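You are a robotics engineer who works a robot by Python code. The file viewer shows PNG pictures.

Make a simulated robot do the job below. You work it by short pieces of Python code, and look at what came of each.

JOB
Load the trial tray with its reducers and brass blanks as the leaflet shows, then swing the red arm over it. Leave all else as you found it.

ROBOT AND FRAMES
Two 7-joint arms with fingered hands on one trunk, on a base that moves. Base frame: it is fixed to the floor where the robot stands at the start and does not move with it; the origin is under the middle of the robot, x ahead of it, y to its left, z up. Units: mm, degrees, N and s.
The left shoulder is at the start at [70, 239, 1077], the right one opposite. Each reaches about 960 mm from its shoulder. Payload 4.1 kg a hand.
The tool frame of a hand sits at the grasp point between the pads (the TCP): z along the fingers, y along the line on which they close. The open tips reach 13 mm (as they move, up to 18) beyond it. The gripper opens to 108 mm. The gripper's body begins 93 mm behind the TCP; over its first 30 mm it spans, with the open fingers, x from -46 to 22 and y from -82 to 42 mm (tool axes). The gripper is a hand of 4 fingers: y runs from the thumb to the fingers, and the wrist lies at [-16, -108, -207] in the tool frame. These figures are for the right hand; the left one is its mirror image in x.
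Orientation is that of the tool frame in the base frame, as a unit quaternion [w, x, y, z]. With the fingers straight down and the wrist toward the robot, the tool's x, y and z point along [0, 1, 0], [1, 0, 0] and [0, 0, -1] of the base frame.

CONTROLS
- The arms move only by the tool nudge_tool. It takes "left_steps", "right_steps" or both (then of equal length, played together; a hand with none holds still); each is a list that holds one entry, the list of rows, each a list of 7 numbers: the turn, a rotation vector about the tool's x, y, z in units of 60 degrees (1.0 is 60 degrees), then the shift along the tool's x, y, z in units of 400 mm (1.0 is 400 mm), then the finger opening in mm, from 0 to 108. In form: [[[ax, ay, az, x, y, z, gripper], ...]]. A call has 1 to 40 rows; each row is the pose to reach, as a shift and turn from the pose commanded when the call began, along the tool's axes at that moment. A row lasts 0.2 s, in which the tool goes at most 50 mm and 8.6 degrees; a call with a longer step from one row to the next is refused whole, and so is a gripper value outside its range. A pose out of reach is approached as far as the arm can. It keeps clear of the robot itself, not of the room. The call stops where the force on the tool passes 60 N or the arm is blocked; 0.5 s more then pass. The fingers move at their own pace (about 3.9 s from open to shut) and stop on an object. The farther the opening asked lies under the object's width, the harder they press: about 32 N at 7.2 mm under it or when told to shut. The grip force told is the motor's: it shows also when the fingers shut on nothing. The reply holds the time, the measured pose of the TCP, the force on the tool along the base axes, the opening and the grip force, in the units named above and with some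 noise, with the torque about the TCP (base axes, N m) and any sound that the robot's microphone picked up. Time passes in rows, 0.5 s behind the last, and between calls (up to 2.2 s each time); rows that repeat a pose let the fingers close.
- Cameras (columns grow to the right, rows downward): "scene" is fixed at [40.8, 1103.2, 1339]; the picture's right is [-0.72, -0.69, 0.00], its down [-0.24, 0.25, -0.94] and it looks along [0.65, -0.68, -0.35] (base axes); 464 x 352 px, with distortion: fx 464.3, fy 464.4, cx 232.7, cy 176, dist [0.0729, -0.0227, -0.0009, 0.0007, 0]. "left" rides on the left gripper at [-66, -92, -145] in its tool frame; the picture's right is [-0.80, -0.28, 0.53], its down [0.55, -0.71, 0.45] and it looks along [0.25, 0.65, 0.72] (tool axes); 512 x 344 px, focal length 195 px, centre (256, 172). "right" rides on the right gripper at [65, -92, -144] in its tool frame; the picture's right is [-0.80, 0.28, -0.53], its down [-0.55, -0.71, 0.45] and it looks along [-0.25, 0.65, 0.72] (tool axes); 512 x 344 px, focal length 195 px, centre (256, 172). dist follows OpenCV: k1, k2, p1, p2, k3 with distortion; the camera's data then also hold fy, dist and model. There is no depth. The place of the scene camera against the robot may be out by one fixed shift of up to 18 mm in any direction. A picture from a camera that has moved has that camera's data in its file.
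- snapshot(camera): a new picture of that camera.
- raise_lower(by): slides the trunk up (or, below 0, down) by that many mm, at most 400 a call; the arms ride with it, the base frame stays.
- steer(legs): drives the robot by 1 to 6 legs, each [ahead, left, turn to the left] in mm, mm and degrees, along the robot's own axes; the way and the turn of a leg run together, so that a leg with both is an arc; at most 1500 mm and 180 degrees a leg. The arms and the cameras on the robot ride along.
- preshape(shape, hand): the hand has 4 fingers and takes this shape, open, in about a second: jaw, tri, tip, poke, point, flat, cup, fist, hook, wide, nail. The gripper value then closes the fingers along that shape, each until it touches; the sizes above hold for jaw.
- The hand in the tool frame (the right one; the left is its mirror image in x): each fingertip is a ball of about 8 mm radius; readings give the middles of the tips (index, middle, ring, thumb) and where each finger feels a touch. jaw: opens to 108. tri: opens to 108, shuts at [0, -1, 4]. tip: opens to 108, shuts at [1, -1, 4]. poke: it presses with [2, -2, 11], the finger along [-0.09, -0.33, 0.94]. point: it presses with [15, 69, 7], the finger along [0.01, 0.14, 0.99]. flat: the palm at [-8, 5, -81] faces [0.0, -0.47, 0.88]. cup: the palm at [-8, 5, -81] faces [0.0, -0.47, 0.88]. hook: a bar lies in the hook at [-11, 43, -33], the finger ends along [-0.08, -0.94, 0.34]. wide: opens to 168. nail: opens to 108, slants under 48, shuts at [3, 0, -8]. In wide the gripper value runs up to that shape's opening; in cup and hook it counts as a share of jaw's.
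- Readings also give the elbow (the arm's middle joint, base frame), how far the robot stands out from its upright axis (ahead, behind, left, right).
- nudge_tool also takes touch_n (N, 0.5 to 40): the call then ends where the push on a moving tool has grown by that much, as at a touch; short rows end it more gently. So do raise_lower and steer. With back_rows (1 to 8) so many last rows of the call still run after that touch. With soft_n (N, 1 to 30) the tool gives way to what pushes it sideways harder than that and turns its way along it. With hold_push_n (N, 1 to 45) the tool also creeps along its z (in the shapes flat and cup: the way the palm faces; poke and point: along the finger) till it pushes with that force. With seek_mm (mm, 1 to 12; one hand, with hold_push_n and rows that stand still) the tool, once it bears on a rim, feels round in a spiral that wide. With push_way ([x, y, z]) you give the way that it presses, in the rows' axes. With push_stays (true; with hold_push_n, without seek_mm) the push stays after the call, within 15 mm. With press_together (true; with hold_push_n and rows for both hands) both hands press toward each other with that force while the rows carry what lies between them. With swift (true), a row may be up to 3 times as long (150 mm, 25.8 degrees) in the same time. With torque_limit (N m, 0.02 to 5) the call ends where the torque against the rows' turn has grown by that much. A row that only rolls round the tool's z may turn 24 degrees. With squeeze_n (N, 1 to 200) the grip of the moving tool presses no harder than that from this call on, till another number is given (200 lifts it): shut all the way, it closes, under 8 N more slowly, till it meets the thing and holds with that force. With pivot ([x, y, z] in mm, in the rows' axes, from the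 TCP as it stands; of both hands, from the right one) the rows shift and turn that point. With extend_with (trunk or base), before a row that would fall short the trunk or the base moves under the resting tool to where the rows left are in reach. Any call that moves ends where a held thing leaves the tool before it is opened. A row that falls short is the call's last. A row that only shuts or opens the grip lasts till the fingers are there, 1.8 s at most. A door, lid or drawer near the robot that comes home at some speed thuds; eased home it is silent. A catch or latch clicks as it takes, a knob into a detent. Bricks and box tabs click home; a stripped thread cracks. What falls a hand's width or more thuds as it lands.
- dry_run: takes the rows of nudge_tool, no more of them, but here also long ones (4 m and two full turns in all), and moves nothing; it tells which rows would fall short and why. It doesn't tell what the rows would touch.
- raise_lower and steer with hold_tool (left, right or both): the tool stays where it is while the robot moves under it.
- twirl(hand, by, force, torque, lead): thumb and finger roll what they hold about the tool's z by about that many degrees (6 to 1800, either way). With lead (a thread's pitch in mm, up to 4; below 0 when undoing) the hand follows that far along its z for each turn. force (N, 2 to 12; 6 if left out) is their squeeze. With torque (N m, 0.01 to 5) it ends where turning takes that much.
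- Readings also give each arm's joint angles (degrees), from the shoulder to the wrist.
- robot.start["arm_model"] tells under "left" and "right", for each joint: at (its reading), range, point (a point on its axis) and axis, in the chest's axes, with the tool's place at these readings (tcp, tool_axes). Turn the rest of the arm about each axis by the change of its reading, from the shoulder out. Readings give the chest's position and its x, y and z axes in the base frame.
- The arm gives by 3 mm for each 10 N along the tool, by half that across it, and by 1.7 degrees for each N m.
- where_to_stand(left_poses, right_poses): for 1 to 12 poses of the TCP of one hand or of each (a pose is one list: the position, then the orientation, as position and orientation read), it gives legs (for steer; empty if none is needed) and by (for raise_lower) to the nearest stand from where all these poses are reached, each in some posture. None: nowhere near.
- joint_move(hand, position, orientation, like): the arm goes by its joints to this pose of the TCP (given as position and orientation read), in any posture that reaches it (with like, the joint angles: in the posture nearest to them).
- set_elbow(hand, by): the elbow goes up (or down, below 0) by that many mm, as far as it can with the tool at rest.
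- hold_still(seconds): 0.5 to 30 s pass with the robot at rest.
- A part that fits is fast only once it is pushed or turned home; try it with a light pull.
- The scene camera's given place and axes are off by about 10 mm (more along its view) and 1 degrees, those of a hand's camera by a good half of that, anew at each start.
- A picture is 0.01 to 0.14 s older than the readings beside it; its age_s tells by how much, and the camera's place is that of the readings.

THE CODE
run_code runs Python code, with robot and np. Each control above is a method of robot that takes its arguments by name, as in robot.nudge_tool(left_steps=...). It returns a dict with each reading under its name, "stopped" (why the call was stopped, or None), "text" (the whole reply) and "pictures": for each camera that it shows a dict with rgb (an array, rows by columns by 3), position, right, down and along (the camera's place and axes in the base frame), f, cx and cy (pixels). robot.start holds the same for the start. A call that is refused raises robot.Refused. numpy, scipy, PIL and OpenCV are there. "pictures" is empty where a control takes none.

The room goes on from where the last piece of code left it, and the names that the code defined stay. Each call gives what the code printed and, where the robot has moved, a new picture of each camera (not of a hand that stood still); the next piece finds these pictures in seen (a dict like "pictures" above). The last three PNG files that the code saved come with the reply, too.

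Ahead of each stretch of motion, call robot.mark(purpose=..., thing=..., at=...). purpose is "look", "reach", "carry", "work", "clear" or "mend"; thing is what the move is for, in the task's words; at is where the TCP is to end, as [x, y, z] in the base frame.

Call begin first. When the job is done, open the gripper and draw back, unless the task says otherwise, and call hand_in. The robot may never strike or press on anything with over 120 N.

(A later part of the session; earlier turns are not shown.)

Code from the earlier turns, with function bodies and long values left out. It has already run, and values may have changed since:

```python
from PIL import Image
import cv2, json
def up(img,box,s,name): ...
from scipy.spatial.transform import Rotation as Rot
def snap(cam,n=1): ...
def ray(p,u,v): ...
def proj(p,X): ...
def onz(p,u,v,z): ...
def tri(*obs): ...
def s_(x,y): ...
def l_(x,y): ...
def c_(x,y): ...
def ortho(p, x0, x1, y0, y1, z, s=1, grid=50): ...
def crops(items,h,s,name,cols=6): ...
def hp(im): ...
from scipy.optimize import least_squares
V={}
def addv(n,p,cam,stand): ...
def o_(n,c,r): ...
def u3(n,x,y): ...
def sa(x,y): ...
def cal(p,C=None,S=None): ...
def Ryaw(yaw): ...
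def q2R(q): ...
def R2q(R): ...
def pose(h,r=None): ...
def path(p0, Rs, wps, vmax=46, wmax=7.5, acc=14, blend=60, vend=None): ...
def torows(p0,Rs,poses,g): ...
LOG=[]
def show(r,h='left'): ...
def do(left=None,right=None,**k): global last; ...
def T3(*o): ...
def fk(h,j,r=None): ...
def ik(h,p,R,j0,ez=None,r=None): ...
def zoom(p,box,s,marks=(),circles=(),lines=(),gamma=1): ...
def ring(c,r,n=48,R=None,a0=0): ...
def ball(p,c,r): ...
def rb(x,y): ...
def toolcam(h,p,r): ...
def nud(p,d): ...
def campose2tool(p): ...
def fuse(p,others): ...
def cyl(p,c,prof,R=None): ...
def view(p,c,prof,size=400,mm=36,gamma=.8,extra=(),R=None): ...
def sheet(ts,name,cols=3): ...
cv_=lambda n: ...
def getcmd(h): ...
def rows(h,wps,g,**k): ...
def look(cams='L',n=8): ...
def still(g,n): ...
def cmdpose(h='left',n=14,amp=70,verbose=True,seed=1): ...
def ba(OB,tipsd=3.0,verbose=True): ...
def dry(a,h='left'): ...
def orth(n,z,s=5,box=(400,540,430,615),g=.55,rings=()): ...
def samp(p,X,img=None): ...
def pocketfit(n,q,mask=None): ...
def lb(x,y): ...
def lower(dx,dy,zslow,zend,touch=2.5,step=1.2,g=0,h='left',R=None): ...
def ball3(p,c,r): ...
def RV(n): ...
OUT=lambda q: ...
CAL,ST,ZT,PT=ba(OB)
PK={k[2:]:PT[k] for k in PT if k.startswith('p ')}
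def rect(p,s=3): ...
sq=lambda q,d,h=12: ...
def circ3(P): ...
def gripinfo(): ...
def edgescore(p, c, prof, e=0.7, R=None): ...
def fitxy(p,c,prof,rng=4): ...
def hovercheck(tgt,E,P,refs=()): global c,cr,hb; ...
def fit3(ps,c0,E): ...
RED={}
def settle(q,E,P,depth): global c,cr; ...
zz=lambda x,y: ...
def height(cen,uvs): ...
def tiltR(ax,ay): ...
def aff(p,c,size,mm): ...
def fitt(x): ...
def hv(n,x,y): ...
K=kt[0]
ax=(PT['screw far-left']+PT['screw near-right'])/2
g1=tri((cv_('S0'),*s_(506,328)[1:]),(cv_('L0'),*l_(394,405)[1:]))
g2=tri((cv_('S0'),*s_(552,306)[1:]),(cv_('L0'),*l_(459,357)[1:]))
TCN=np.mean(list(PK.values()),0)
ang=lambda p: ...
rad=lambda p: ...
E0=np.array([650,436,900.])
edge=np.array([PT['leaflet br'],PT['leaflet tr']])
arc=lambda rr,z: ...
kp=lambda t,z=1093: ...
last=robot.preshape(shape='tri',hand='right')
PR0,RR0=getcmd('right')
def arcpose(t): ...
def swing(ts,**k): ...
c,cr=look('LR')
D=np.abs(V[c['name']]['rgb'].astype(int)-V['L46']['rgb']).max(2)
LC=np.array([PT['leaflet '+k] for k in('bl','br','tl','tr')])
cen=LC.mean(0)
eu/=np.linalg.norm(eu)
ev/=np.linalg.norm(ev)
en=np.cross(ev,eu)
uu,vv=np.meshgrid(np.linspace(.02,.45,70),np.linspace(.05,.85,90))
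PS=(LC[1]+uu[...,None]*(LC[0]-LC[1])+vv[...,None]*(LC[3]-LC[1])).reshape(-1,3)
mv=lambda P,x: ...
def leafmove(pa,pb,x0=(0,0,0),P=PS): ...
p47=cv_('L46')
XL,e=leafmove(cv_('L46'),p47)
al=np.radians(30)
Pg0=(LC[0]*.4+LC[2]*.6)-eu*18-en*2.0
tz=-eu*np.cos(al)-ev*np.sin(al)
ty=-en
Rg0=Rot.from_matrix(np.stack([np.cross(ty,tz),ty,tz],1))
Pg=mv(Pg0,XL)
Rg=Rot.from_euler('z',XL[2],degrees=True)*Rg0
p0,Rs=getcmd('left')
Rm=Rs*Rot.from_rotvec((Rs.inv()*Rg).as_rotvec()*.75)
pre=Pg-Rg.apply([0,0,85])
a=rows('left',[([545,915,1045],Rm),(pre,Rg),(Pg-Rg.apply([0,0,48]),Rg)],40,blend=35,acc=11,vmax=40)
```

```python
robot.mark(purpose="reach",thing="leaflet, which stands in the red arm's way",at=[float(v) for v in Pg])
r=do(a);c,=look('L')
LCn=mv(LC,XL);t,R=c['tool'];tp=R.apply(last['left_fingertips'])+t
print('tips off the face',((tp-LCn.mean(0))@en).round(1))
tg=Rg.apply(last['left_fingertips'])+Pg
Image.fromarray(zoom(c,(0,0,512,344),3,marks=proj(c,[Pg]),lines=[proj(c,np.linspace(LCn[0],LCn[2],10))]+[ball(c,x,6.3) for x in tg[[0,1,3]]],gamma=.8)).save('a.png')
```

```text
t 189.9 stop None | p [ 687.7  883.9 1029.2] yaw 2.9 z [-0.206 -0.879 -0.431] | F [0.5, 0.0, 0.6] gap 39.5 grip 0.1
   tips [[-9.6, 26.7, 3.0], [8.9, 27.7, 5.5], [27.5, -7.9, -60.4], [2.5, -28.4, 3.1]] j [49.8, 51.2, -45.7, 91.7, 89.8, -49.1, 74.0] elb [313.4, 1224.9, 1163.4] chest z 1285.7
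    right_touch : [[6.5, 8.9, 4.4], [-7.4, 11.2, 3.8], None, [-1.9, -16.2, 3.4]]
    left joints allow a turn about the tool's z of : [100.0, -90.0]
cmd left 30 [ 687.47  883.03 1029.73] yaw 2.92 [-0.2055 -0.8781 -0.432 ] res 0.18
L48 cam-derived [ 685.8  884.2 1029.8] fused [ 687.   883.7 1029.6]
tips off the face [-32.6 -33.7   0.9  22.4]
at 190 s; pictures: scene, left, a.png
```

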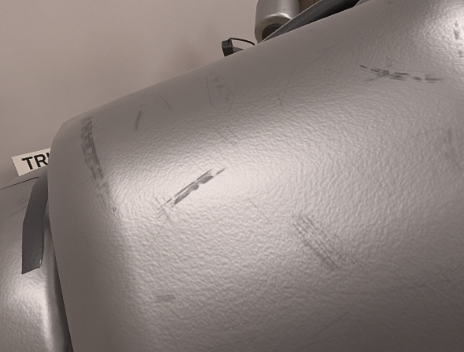

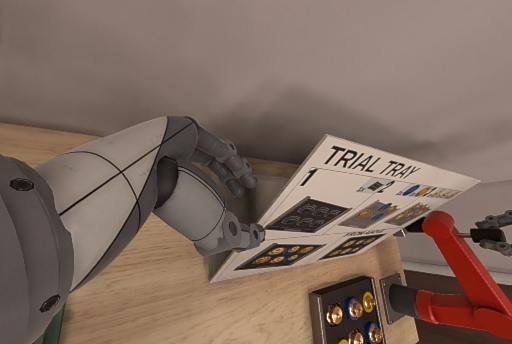

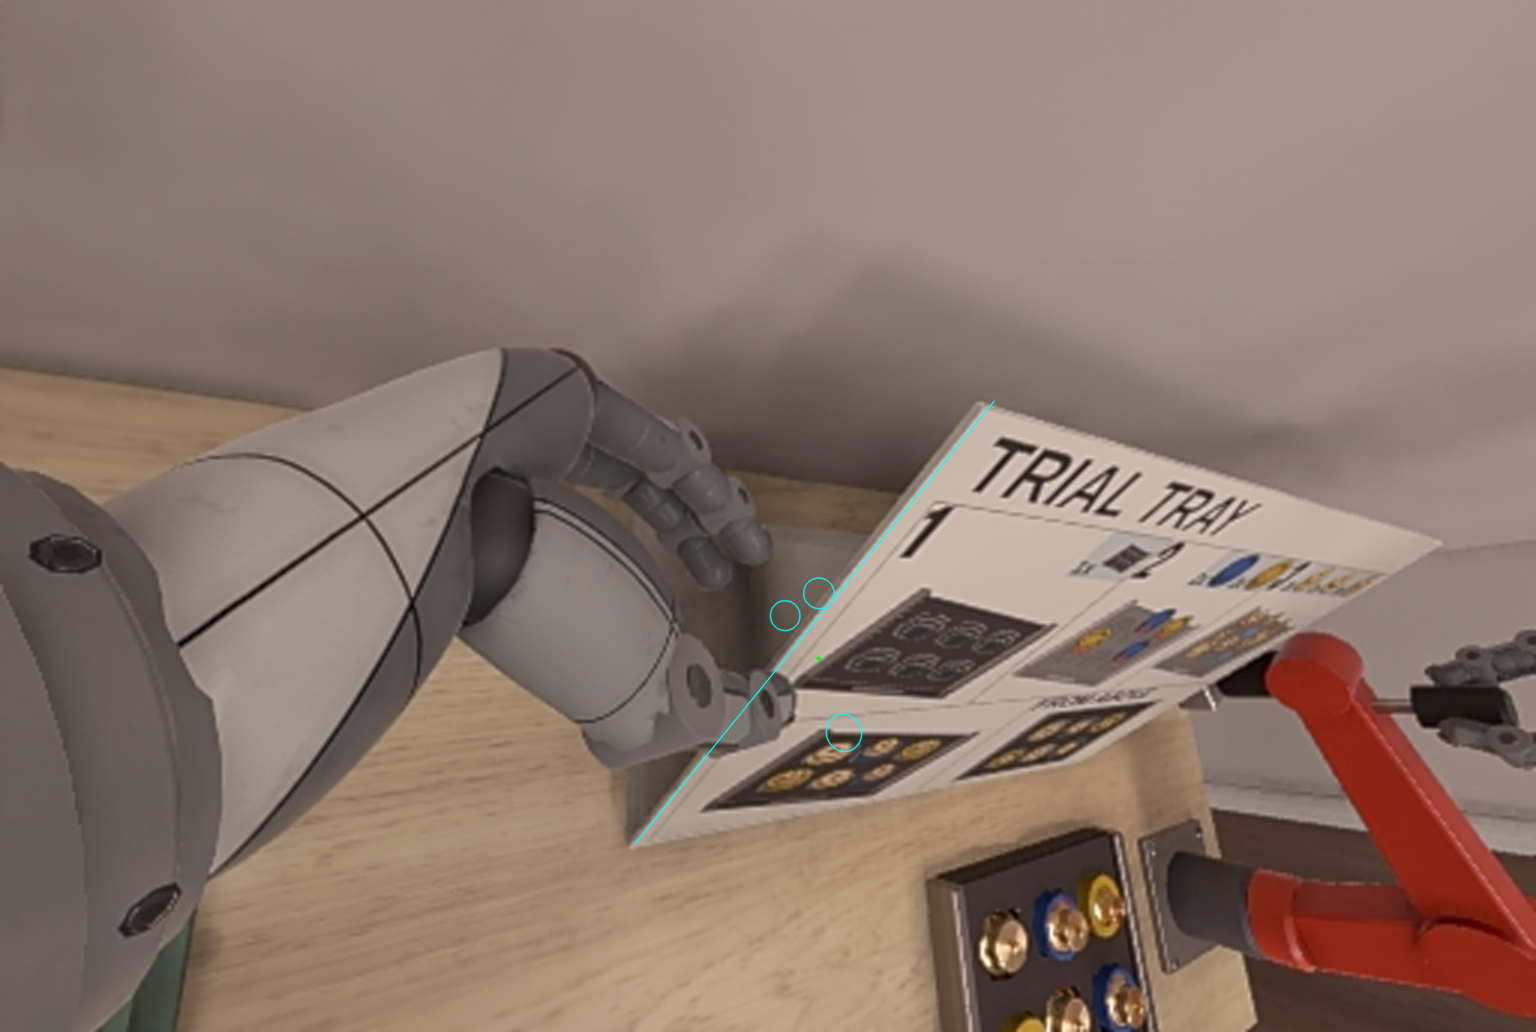

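```python
r=do(rows('left',[(Pg,Rg)],26,acc=8))
r=do(still(0,1),squeeze_n=14)
if r['stopped'] is None and last.get('left_touch') and last['left_touch'][3] is not None:
    robot.mark(purpose="carry",thing="leaflet, out of the red arm's way",at=[float(v) for v in Pg0+eu*58])
    r=do(rows('left',[(Pg0+eu*58,Rg0)],0,acc=2,vmax=7,wmax=2),touch_n=12)
c,cr=look('LR')
uu,vv=np.meshgrid(np.linspace(.05,.8,110),np.linspace(.05,.95,90));PS2=(LC[1]+uu[...,None]*(LC[0]-LC[1])+vv[...,None]*(LC[3]-LC[1])).reshape(-1,3)
XR,e=leafmove(cv_('L46'),cr,[*(eu[:2]*58),0],PS[(PS-LC[1])@eu<110]);print(XR,e)
LCn=mv(LC,XR);loop=LCn[[0,1,3,2,0]]
Image.fromarray(np.vstack([zoom(p,(0,0,512,344),2,lines=[proj(p,loop if p is c else LCn[[1,3]])],gamma=.8) for p in(c,cr)])).save('a.png')
for z in(912,940,968): e_=LCn[1]+(LCn[3]-LCn[1])*(z-LCn[1][2])/(LCn[3][2]-LCn[1][2]);print(z,e_.round(),rad(e_).round(1))
```

```text
t 191.4 stop None | p [ 677.5  841.3 1009.3] yaw 2.9 z [-0.206 -0.879 -0.431] | F [0.2, -0.2, 0.4] gap 25.0 grip 0.0
   tips [[-9.5, 18.3, 3.8], [8.7, 18.2, 3.0], [27.1, -8.5, -62.9], [1.1, -17.8, 2.4]] j [49.1, 47.8, -48.4, 93.9, 82.8, -46.5, 80.1] elb [322.9, 1210.6, 1145.7] chest z 1285.7
    right_touch : [[6.4, 9.5, 3.3], [-7.0, 11.3, 2.9], None, [-2.6, -15.8, 3.1]]
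    left joints allow a turn about the tool's z of : [100.0, -100.0]
t 193.3 stop None | p [ 677.   841.3 1009.6] yaw 2.8 z [-0.205 -0.879 -0.431] | F [-1.5, -0.3, 0.7] gap 2.9 grip 14.0
   tips [[-7.5, 4.8, 2.6], [9.5, 3.5, 4.6], [27.0, -7.0, -66.7], [-0.5, -10.2, 2.1]] j [49.1, 47.9, -48.3, 94.1, 82.7, -46.4, 80.1] elb [321.1, 1209.2, 1148.9] chest z 1285.7
    left_mean force : [-0.43, -0.01, 0.15]
    left_touch : [[-7.3, -1.6, 3.2], [8.9, -1.7, 4.0], None, [-0.5, -4.3, 2.0]]
    right_mean force : [0.74, 0.47, 0.02]
    right_touch : [[6.6, 9.3, 4.3], [-7.1, 11.3, 4.1], None, [-2.2, -16.0, 2.6]]
    left joints allow a turn about the tool's z of : [100.0, -100.0]
cmd left 30 [ 676.92  841.58 1009.18] yaw 3.03 [-0.2043 -0.8777 -0.4335] res 0.14
t 196.4 stop None | p [ 672.9  895.2 1009.7] yaw 3.9 z [-0.189 -0.881 -0.433] | F [-1.6, -0.9, 1.4] gap 2.8 grip 14.1
   tips [[-7.5, 4.8, 2.6], [9.5, 3.5, 4.6], [26.6, -4.6, -70.9], [-0.5, -10.2, 2.1]] j [46.3, 52.5, -45.2, 94.2, 87.8, -47.2, 74.8] elb [298.4, 1235.1, 1151.4] chest z 1285.6
    left_touch : [[-8.9, -1.6, 3.8], [9.0, -0.4, 4.5], None, [-0.8, -3.8, 1.8]]
    right_touch : [[5.8, 9.7, 4.2], [-7.2, 11.0, 3.6], None, [-1.3, -16.6, 1.3]]
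    left joints allow a turn about the tool's z of : [100.0, -100.0]
cmd left 30 [ 673.39  895.37 1008.75] yaw 3.94 [-0.1904 -0.8808 -0.4335] res 0.22
L49 cam-derived [ 673.9  895.5 1008.8] fused [ 673.4  895.4 1009.1]
cmd right 30 [ 660.18  392.47 1092.83] yaw -40.81 [ 0.001   0.0002 -1.    ] res 0.18
R49 cam-derived [ 660.   394.  1091.3] fused [ 660.2  393.2 1092.6]
[ 0.47909723 52.90710887 -3.97680988] 0.4618312550077162
912 [630. 490. 912.] 241.4
940 [647. 491. 940.] 251.7
968 [663. 491. 968.] 262.5
at 196 s; pictures: scene, left, a.png
```

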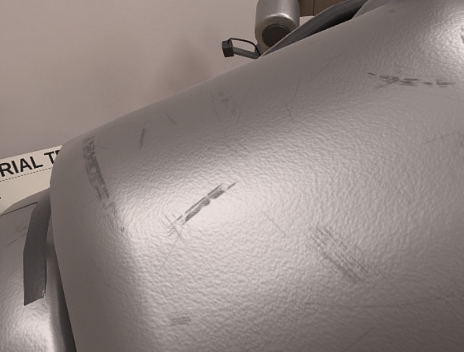

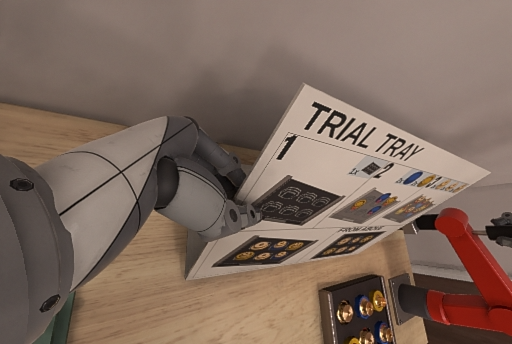

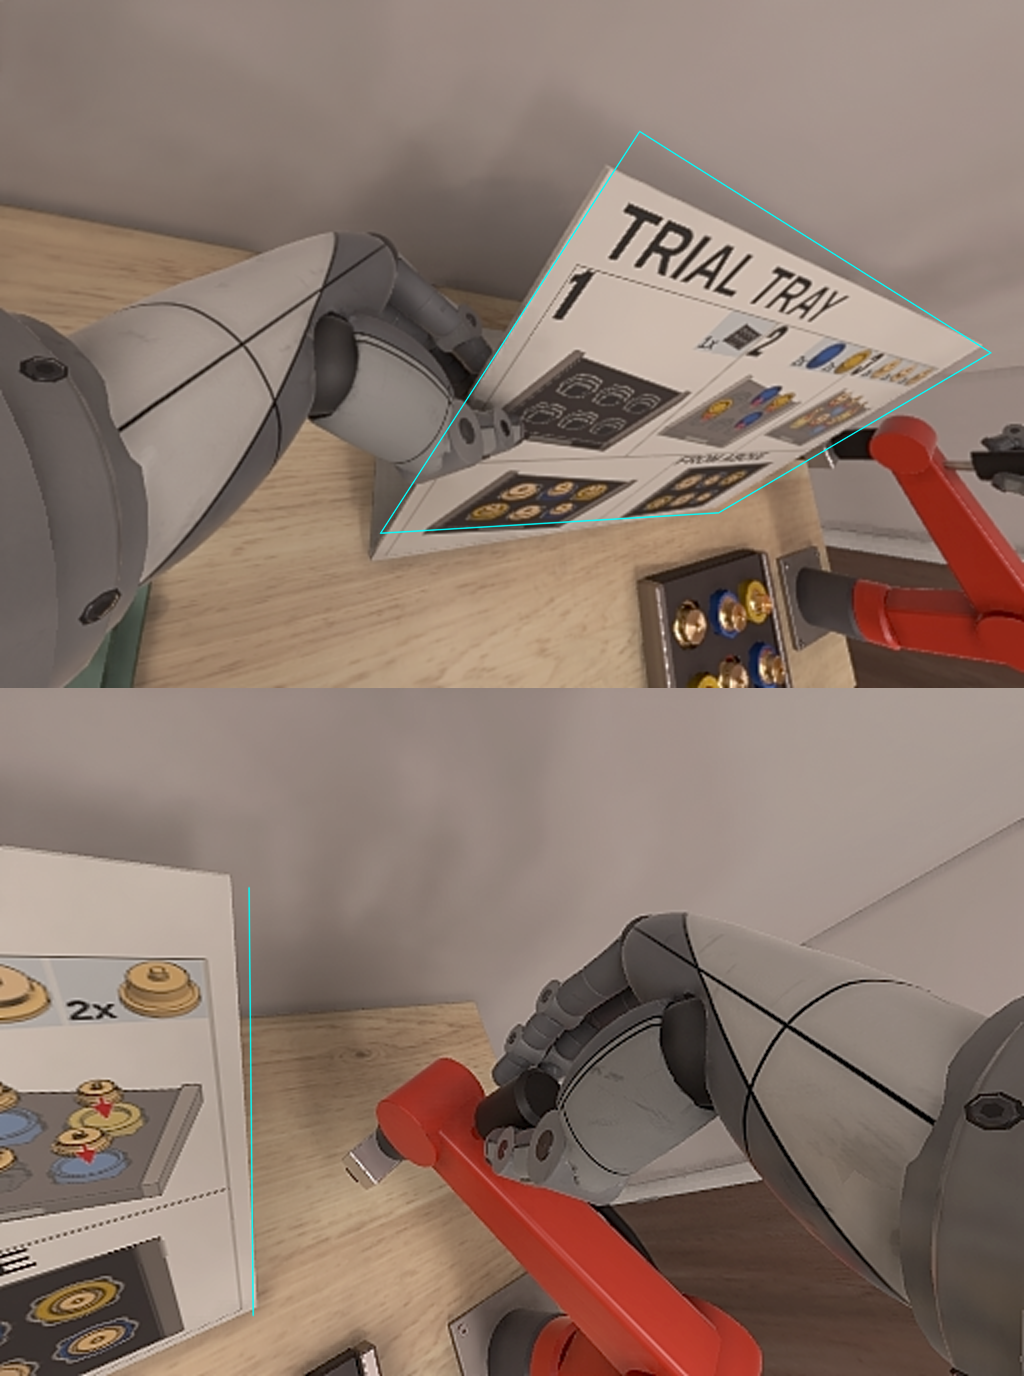

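```python
h2_=lambda x,y:((x+.5)/2-.5,(y+.5)/2-.5)
ob=[(c,2,h2_(611,169)),(c,3,h2_(981,344)),(c,0,h2_(373,558)),(cr,3,h2_(230,188)),(cr,1,h2_(251,620))]
def leaffit(ob,x0=(0,0,0)):
    s=least_squares(lambda x:np.concatenate([proj(p,mv(LC,x)[i])[0]-uv for p,i,uv in ob]),np.array(x0,float));print(s.x.round(2),s.fun.round(1));return s.x
XR=leaffit(ob);LCn=mv(LC,XR)
for z in(912,940,968): e_=LCn[1]+(LCn[3]-LCn[1])*(z-LCn[1][2])/(LCn[3][2]-LCn[1][2]);print(z,e_.round(),rad(e_).round(1))
```

```text
[-6.3  56.87 -1.14] [ 7.3 -1.1  2.7  1.3  2.1  0.1 -5.3 -0.7  0.2  0.9]
912 [634. 493. 912.] 245.3
940 [650. 493. 940.] 256.2
968 [666. 494. 968.] 267.7
at 196 s; pictures: none, as the robot has not moved
```

```python
robot.mark(purpose="work",thing="red arm",at=[float(v) for v in kp(90)])
ts_=np.r_[25,26.5,np.arange(28.5,86.6,2),87.8,88.8,89.5,90]
r=swing(ts_,touch_n=4.5);print([l for l in r['text'].split('\n') if 'sound' in l.lower() or 'heard' in l.lower()]);show(r)
c,cr=look('LR')
def gripmodel(t):
    Z=Rot.from_euler('z',t,degrees=True);o=np.array([ax[0],ax[1],0]);return [ring(o+Z.apply(g[0]+[2.5,0,0]-o),4) for g in(g1,g2)]
sheet([view(p,TCN+[0,0,40],[],750,130,.7,extra=gripmodel(90)) for p in(c,cr)],'a.png',2)
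```

```text
t 206.6 stop None | p [ 469.6  500.9 1092.1] yaw 24.9 z [-0.001  0.003 -1.   ] | F [0.6, 0.9, -1.0] gap 21.8 grip 11.7
   tips [[10.6, 13.4, 4.0], [-7.9, 15.3, 3.6], [-27.3, -5.3, -71.1], [-1.5, -21.3, 2.8]] j [70.6, 87.3, -68.2, 125.4, -105.0, 51.1, -142.4] elb [205.1, 160.7, 1367.4] chest z 1287.3
    left_touch : [[-8.6, -1.1, 2.7], [8.9, -0.9, 4.2], None, [-1.8, -3.6, 2.1]]
    right_touch : [[5.7, 9.6, 3.8], [-6.6, 11.6, 4.4], None, [-1.8, -15.7, 2.6]]
    right joints allow a turn about the tool's z of : [330.0, -10.0]
angle 89.6 radius 201.9 F tang -0.7 F rad 0.9 M [0.05, -0.02, -0.01]
[]
t 206.6 stop None | p [ 674.   895.7 1009. ] yaw 3.8 z [-0.19  -0.881 -0.433] | F [0.8, -1.0, 0.3] gap 2.1 grip 14.0
   tips [[-8.7, 3.6, 3.0], [9.5, 3.5, 4.6], [26.6, -4.6, -70.9], [-0.5, -10.2, 2.1]] j [46.3, 52.4, -45.2, 94.0, 88.0, -47.3, 74.5] elb [300.6, 1234.6, 1152.6] chest z 1287.3
    left_touch : [[-8.6, -1.1, 2.7], [8.9, -0.9, 4.2], None, [-1.8, -3.6, 2.1]]
    right_touch : [[5.7, 9.6, 3.8], [-6.6, 11.6, 4.4], None, [-1.8, -15.7, 2.6]]
    right joints allow a turn about the tool's z of : [330.0, -10.0]
cmd left 30 [ 673.44  895.49 1008.73] yaw 3.94 [-0.1902 -0.8808 -0.4336] res 0.18
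L50 cam-derived [ 672.8  895.  1008.4] fused [ 673.4  895.4 1008.7]
cmd right 30 [ 468.82  499.6  1093.19] yaw 25.01 [ 0.0009  0.0012 -1.    ] res 0.19
R50 cam-derived [ 468.7  500.  1092.9] fused [ 469.   500.2 1092.7]
at 207 s; pictures: scene, right, a.png
```

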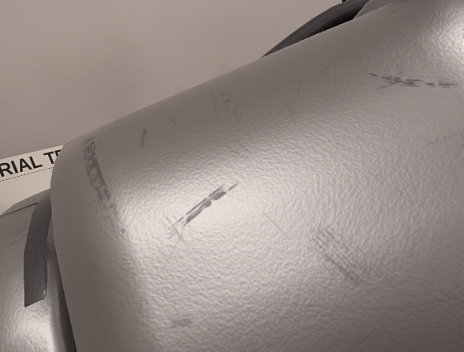

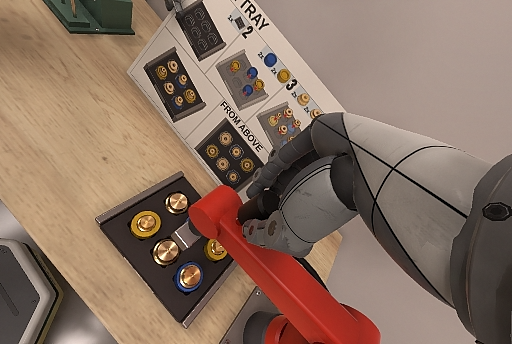

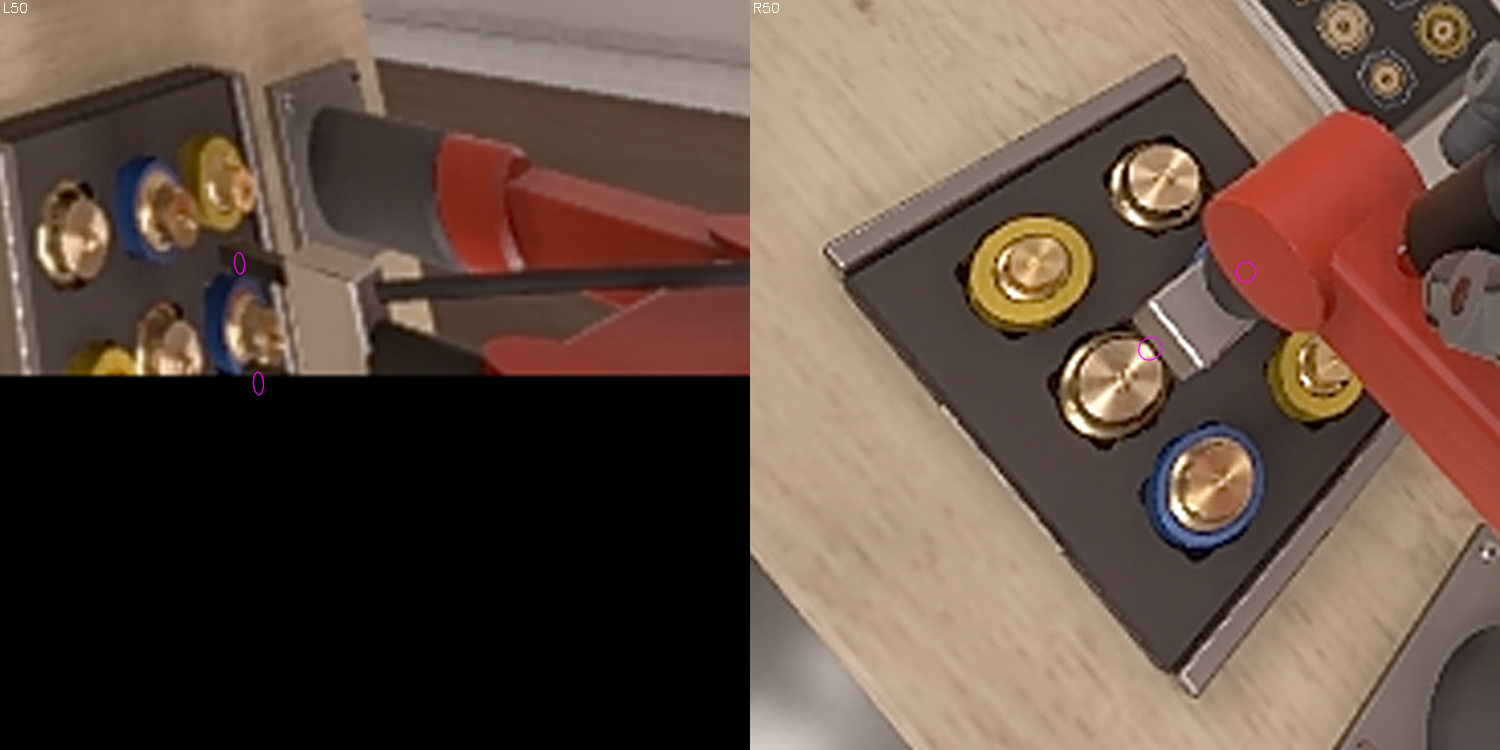

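```python
robot.mark(purpose="carry",thing="leaflet, back to where it stood",at=[float(v) for v in Pg0])
Rb=Rot.from_euler('z',.8,degrees=True)*Rg0
a=rows('left',[(Pg0+[1,0,0],Rb)],0,acc=1.2,vmax=5,wmax=2)
b_=still(56,7)+rows('right',[([468.8,499.6,1190],25),([350,400,1205],5)],56,blend=35,acc=11,vmax=35)
print(len(a),len(b_))
if dry(a) and dry(b_,'right'):
    r=do(a,b_)
    c,cr,cs=look('LRS');loop=LC[[0,1,3,2,0]]
    Image.fromarray(np.vstack([zoom(p,(0,0,512,344),2,lines=[proj(p,loop)],gamma=.8) for p in(c,cr)])).save('a.png')
```

```text
16 18
16 every row is in reach
18 every row is in reach
t 212.6 stop None | p [ 678.3  835.8 1009.8] yaw 4.6 z [-0.177 -0.885 -0.432] | F [-0.8, 0.7, 0.0] gap 2.5 grip 13.8
   tips [[-8.7, 3.6, 3.0], [9.5, 3.5, 4.6], [26.6, -4.6, -70.9], [-0.5, -10.2, 2.1]] j [49.0, 47.8, -49.3, 95.1, 79.4, -45.3, 84.4] elb [321.9, 1206.5, 1144.7] chest z 1285.4
    left_touch : [[-8.8, -1.4, 3.2], [9.0, -1.1, 3.9], None, [-1.4, -3.9, 2.1]]
    left joints allow a turn about the tool's z of : [100.0, -100.0]
    right joints allow a turn about the tool's z of : [330.0, -10.0]
t 212.6 stop None | p [ 349.4  401.6 1204.6] yaw 5.1 z [-0.001 -0.001 -1.   ] | F [0.2, 0.1, 0.0] gap 54.9 grip 0.2
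   tips [[10.9, 34.5, 3.7], [-9.0, 35.6, 3.5], [-26.8, -6.5, -60.4], [-2.7, -36.3, 1.6]] j [77.1, 121.0, -63.3, 137.9, -85.5, 56.1, -141.9] elb [-7.1, 159.4, 1438.9] chest z 1285.4
    left_touch : [[-8.8, -1.4, 3.2], [9.0, -1.1, 3.9], None, [-1.4, -3.9, 2.1]]
    left joints allow a turn about the tool's z of : [100.0, -100.0]
    right joints allow a turn about the tool's z of : [330.0, -10.0]
cmd left 30 [ 677.93  837.13 1009.01] yaw 4.73 [-0.1781 -0.8838 -0.4327] res 0.17
L51 cam-derived [ 677.2  838.1 1008.7] fused [ 677.8  837.  1009.2]
cmd right 24 [ 349.76  399.69 1204.54] yaw 4.99 [ 0.0001 -0.0014 -1.    ] res 0.17
R51 cam-derived [ 349.2  402.1 1204.7] fused [ 349.5  401.1 1204.6]
at 213 s; pictures: scene, right, left, a.png
```

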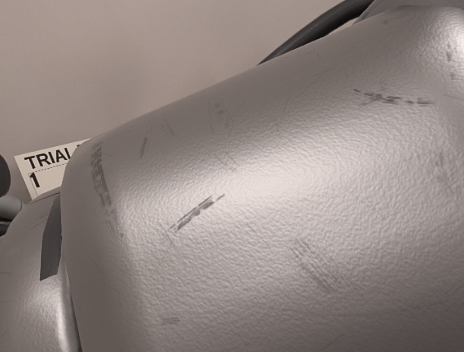

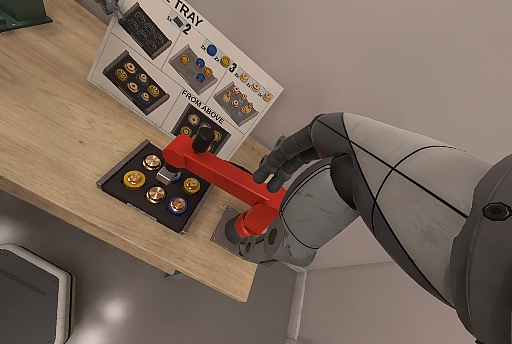

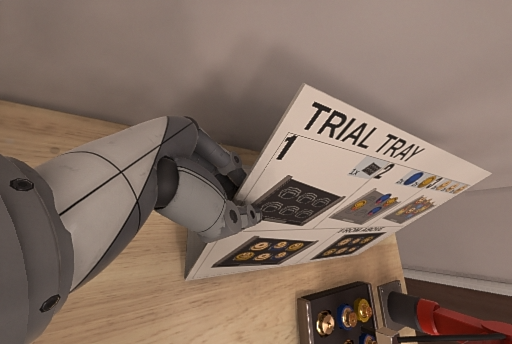

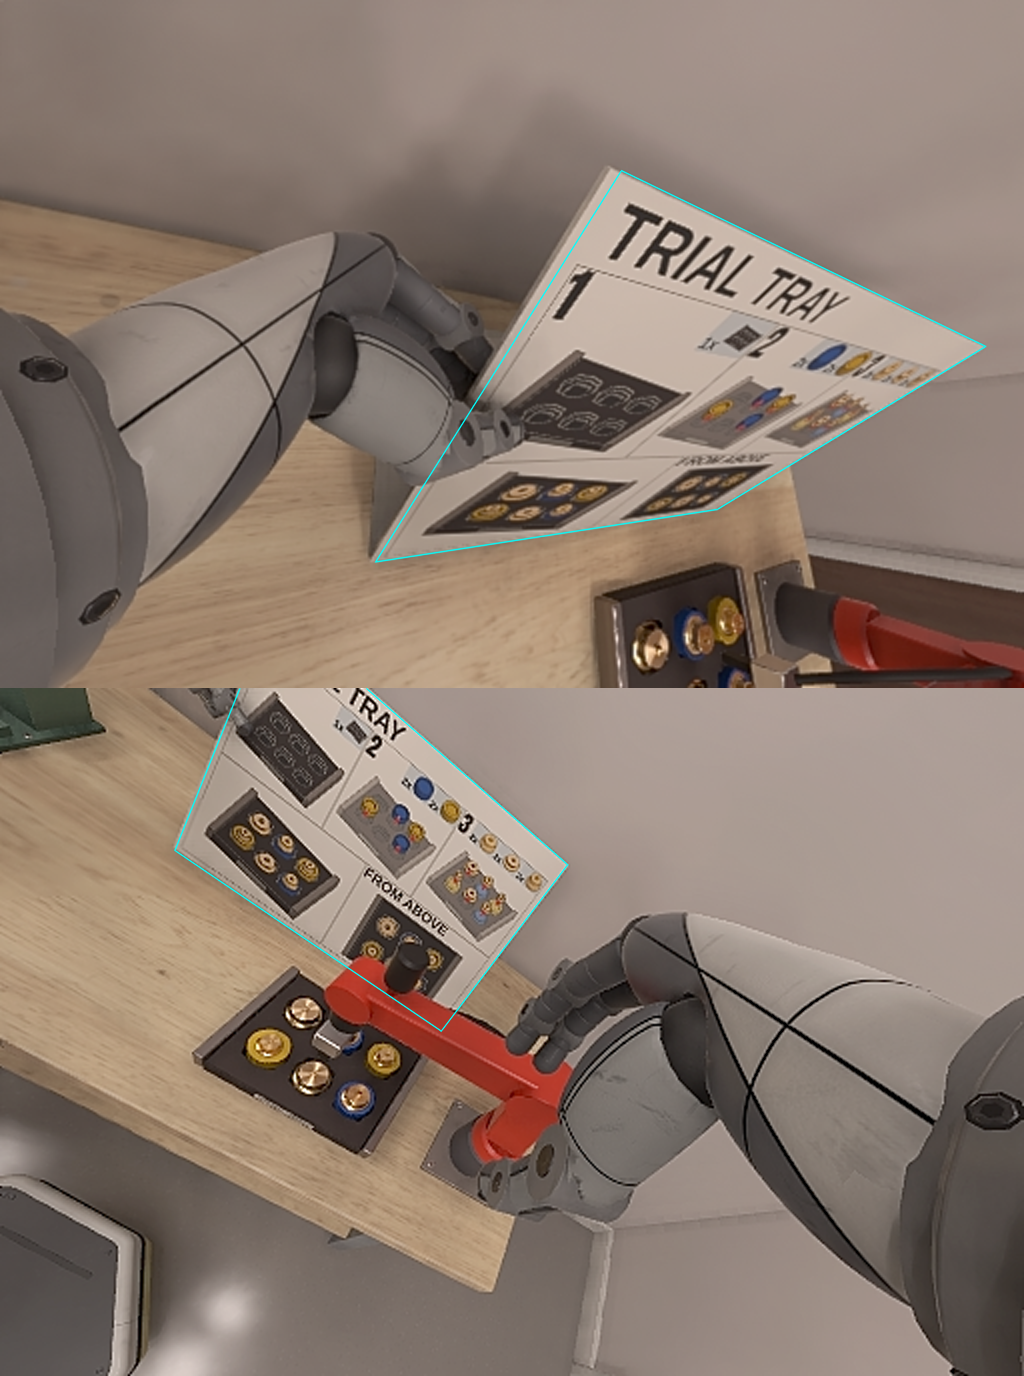

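```python
robot.mark(purpose="clear",thing="leaflet",at=[480,880,1080])
p0,Rs=getcmd('left')
a=still(45,7)+rows('left',[(p0-Rs.apply([0,0,90]),Rs),([560,915,1060],Rm),([480,880,1080],-50)],80,blend=30,acc=10,vmax=35)
if dry(a):
    r=do(a);c,cr,cs=look('LRS',12)
    o=np.array([ax[0],ax[1],0]);K90=o+Rot.from_euler('z',90,degrees=True).apply(K-o)
    tops=[ring(PK[k]+[0,0,8.5],15.3) for k in('far left','near mid')]+[ring(RED[k]+[0,0,28.7],12.5) for k in('far mid','near right')]+[ring(RED[k]+[0,0,28.7],9.3) for k in('far right','near left')]
    sheet([view(p,TCN,[],750,100,.7,extra=e) for e in(tops+gripmodel(90),[]) for p in(c,cr)],'a.png',2)
    Image.fromarray(np.vstack([zoom(p,(0,0,512,344),2,lines=[proj(p,loop),proj(p,ring(K90,13))],gamma=.8) for p in(c,cr)])).save('b.png')
    print([ (x['time_s'],k,v) for x in LOG for k,v in x.items() if 'sound' in k.lower() or 'hear' in k.lower()])
```

```text
27 every row is in reach
t 219.8 stop None | p [ 477.8  879.5 1080.4] yaw -50.1 z [-0.004 -0.001 -1.   ] | F [0.1, 0.1, 0.2] gap 79.8 grip 0.1
   tips [[-8.9, 47.2, 4.8], [9.3, 47.1, 4.2], [26.7, -6.9, -60.0], [4.9, -48.4, 3.3]] j [55.6, 67.3, -54.8, 139.4, 62.8, -62.6, 36.3] elb [279.9, 1283.2, 1245.6] chest z 1285.3
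    left joints allow a turn about the tool's z of : [220.0, -120.0]
cmd left 27 [ 479.52  880.03 1080.29] yaw -50.02 [ 0.0001  0.0003 -1.    ] res 0.19
L52 cam-derived [ 479.4  878.8 1080.9] fused [ 478.9  879.4 1080.5]
cmd right 24 [ 349.76  399.69 1204.54] yaw 4.99 [ 0.0001 -0.0014 -1.    ] res 0.17
R52 cam-derived [ 348.9  401.7 1205. ] fused [ 349.3  400.9 1204.8]
[]
at 220 s; pictures: scene, left, a.png, b.png
```

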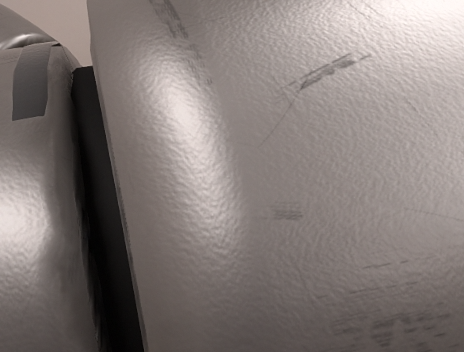

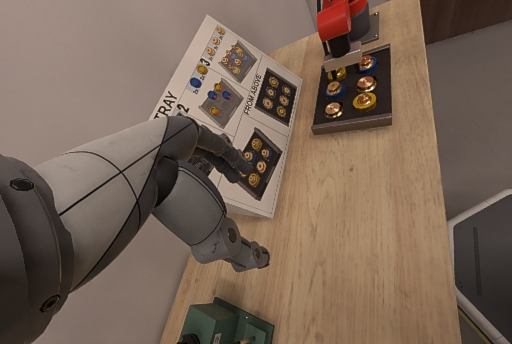

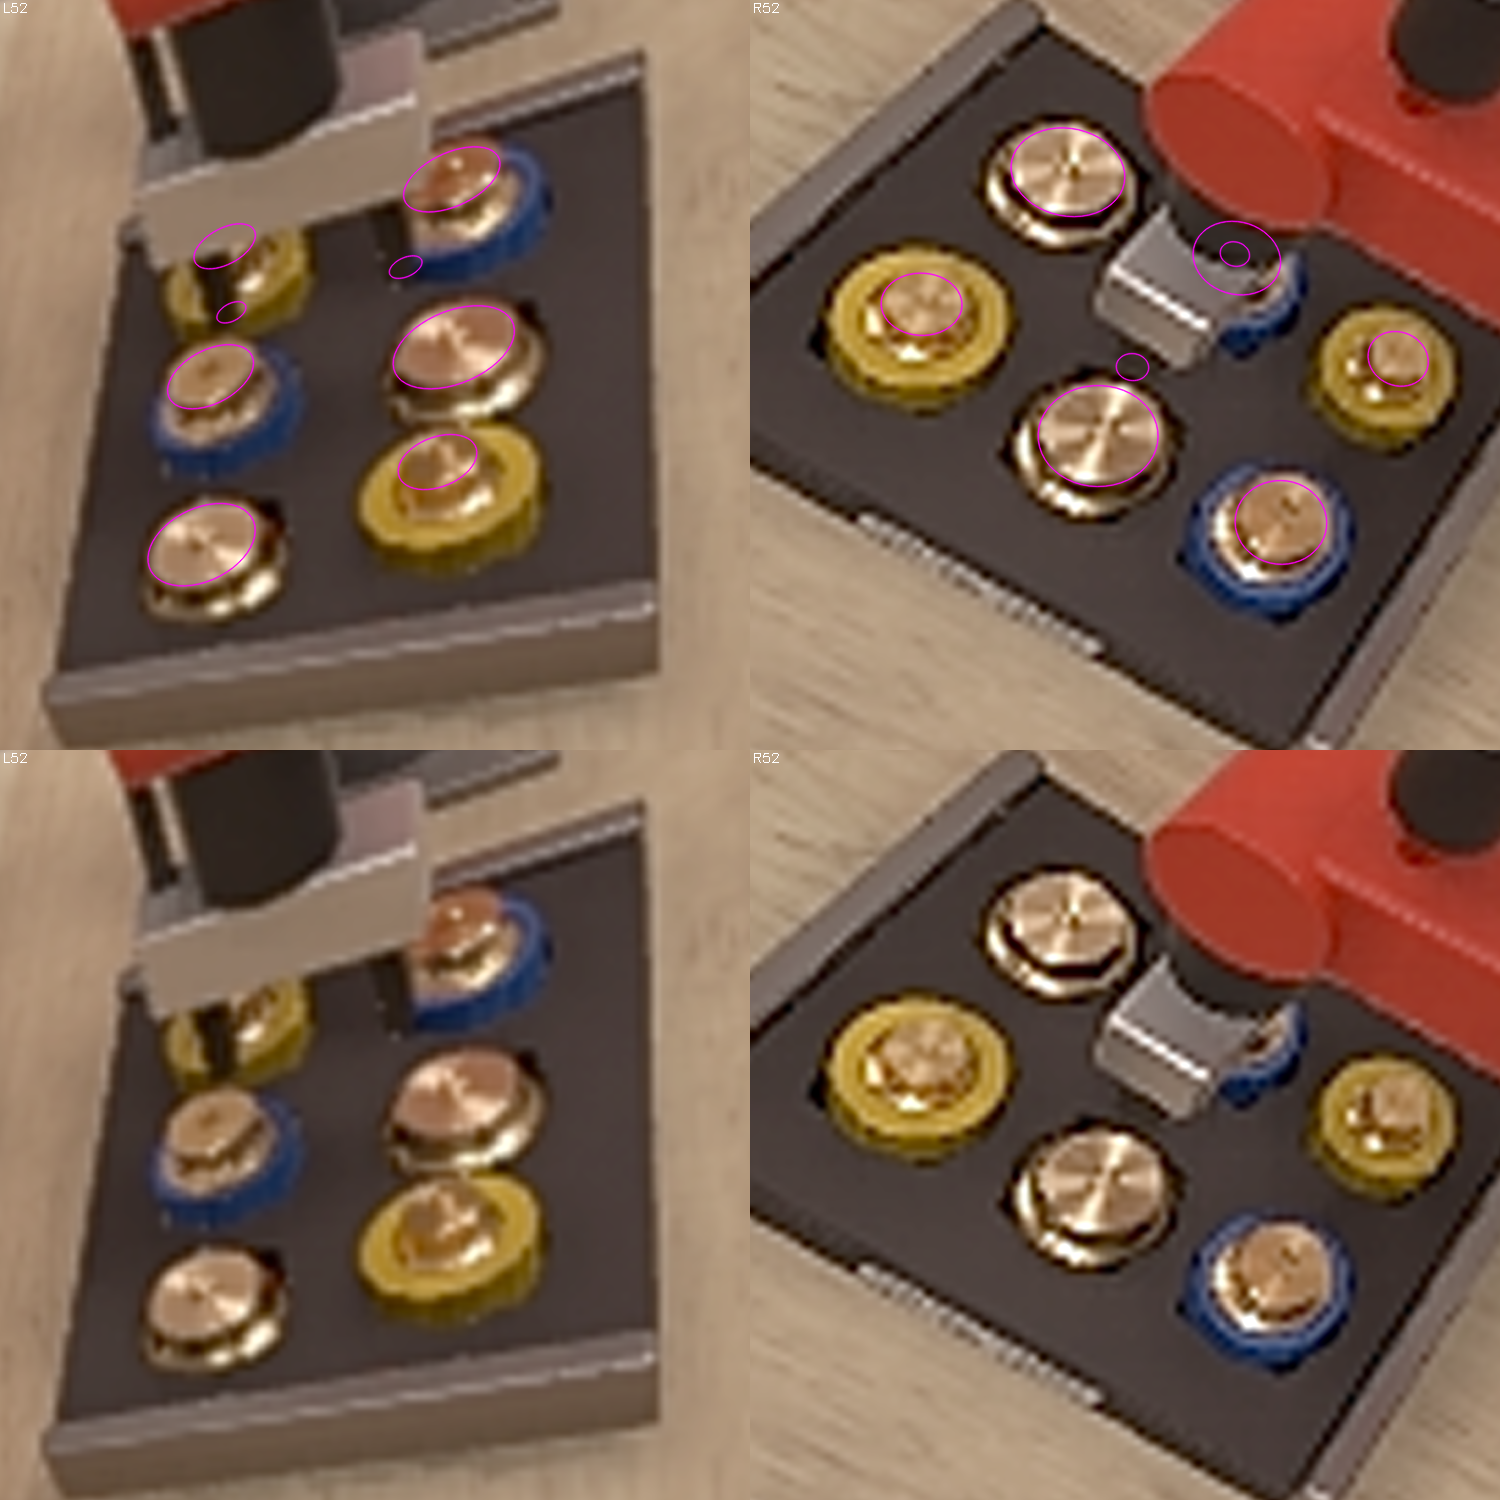

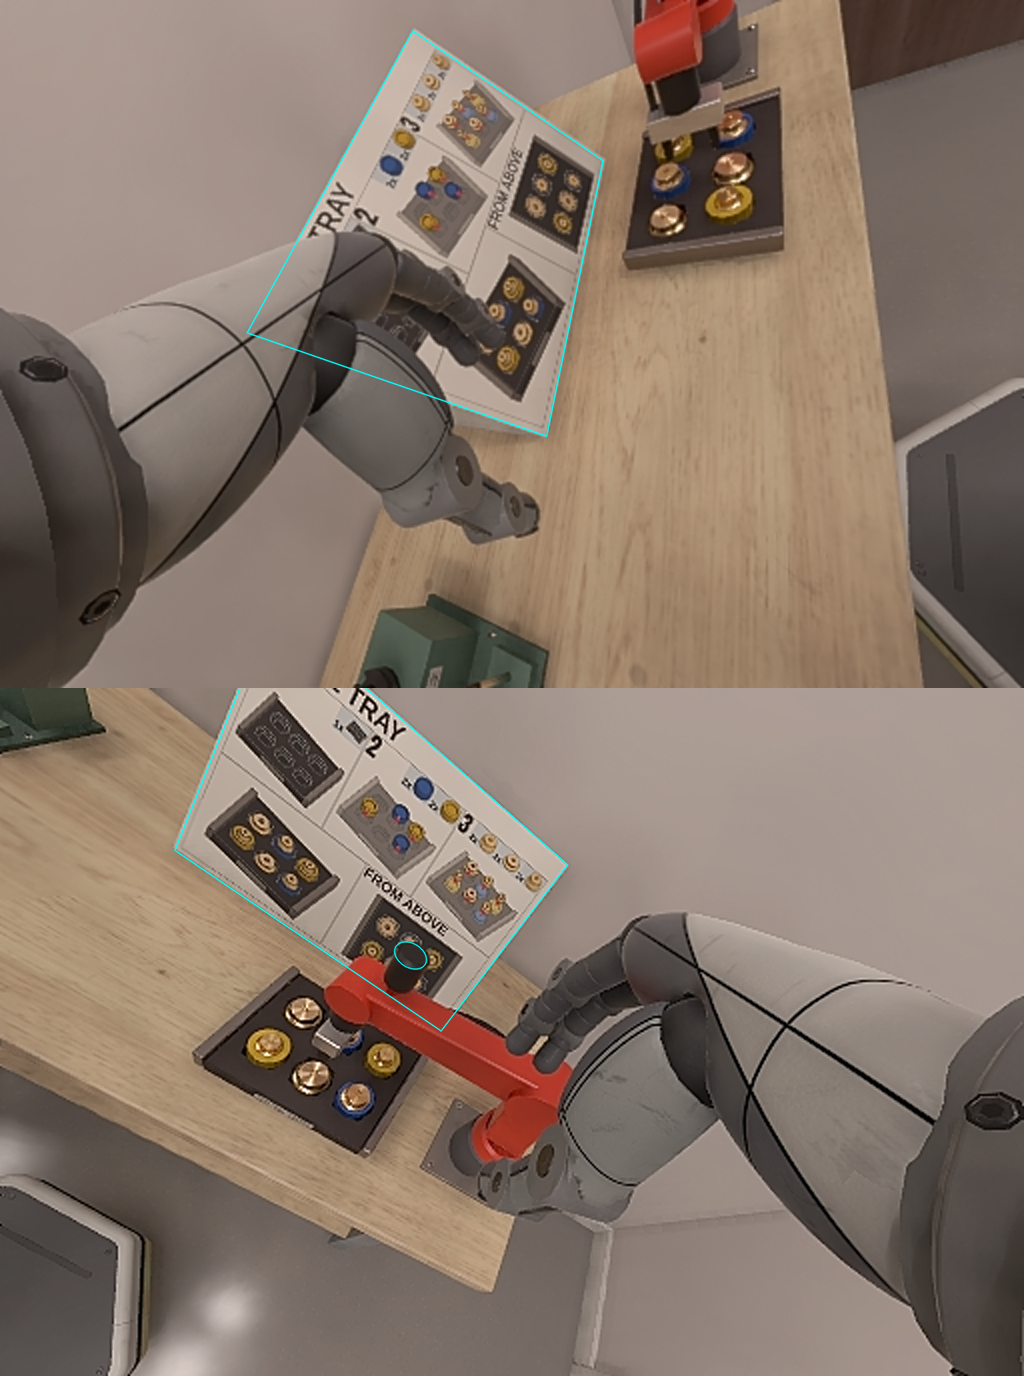

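Request:
hand_in()

```text
Handed in.
```

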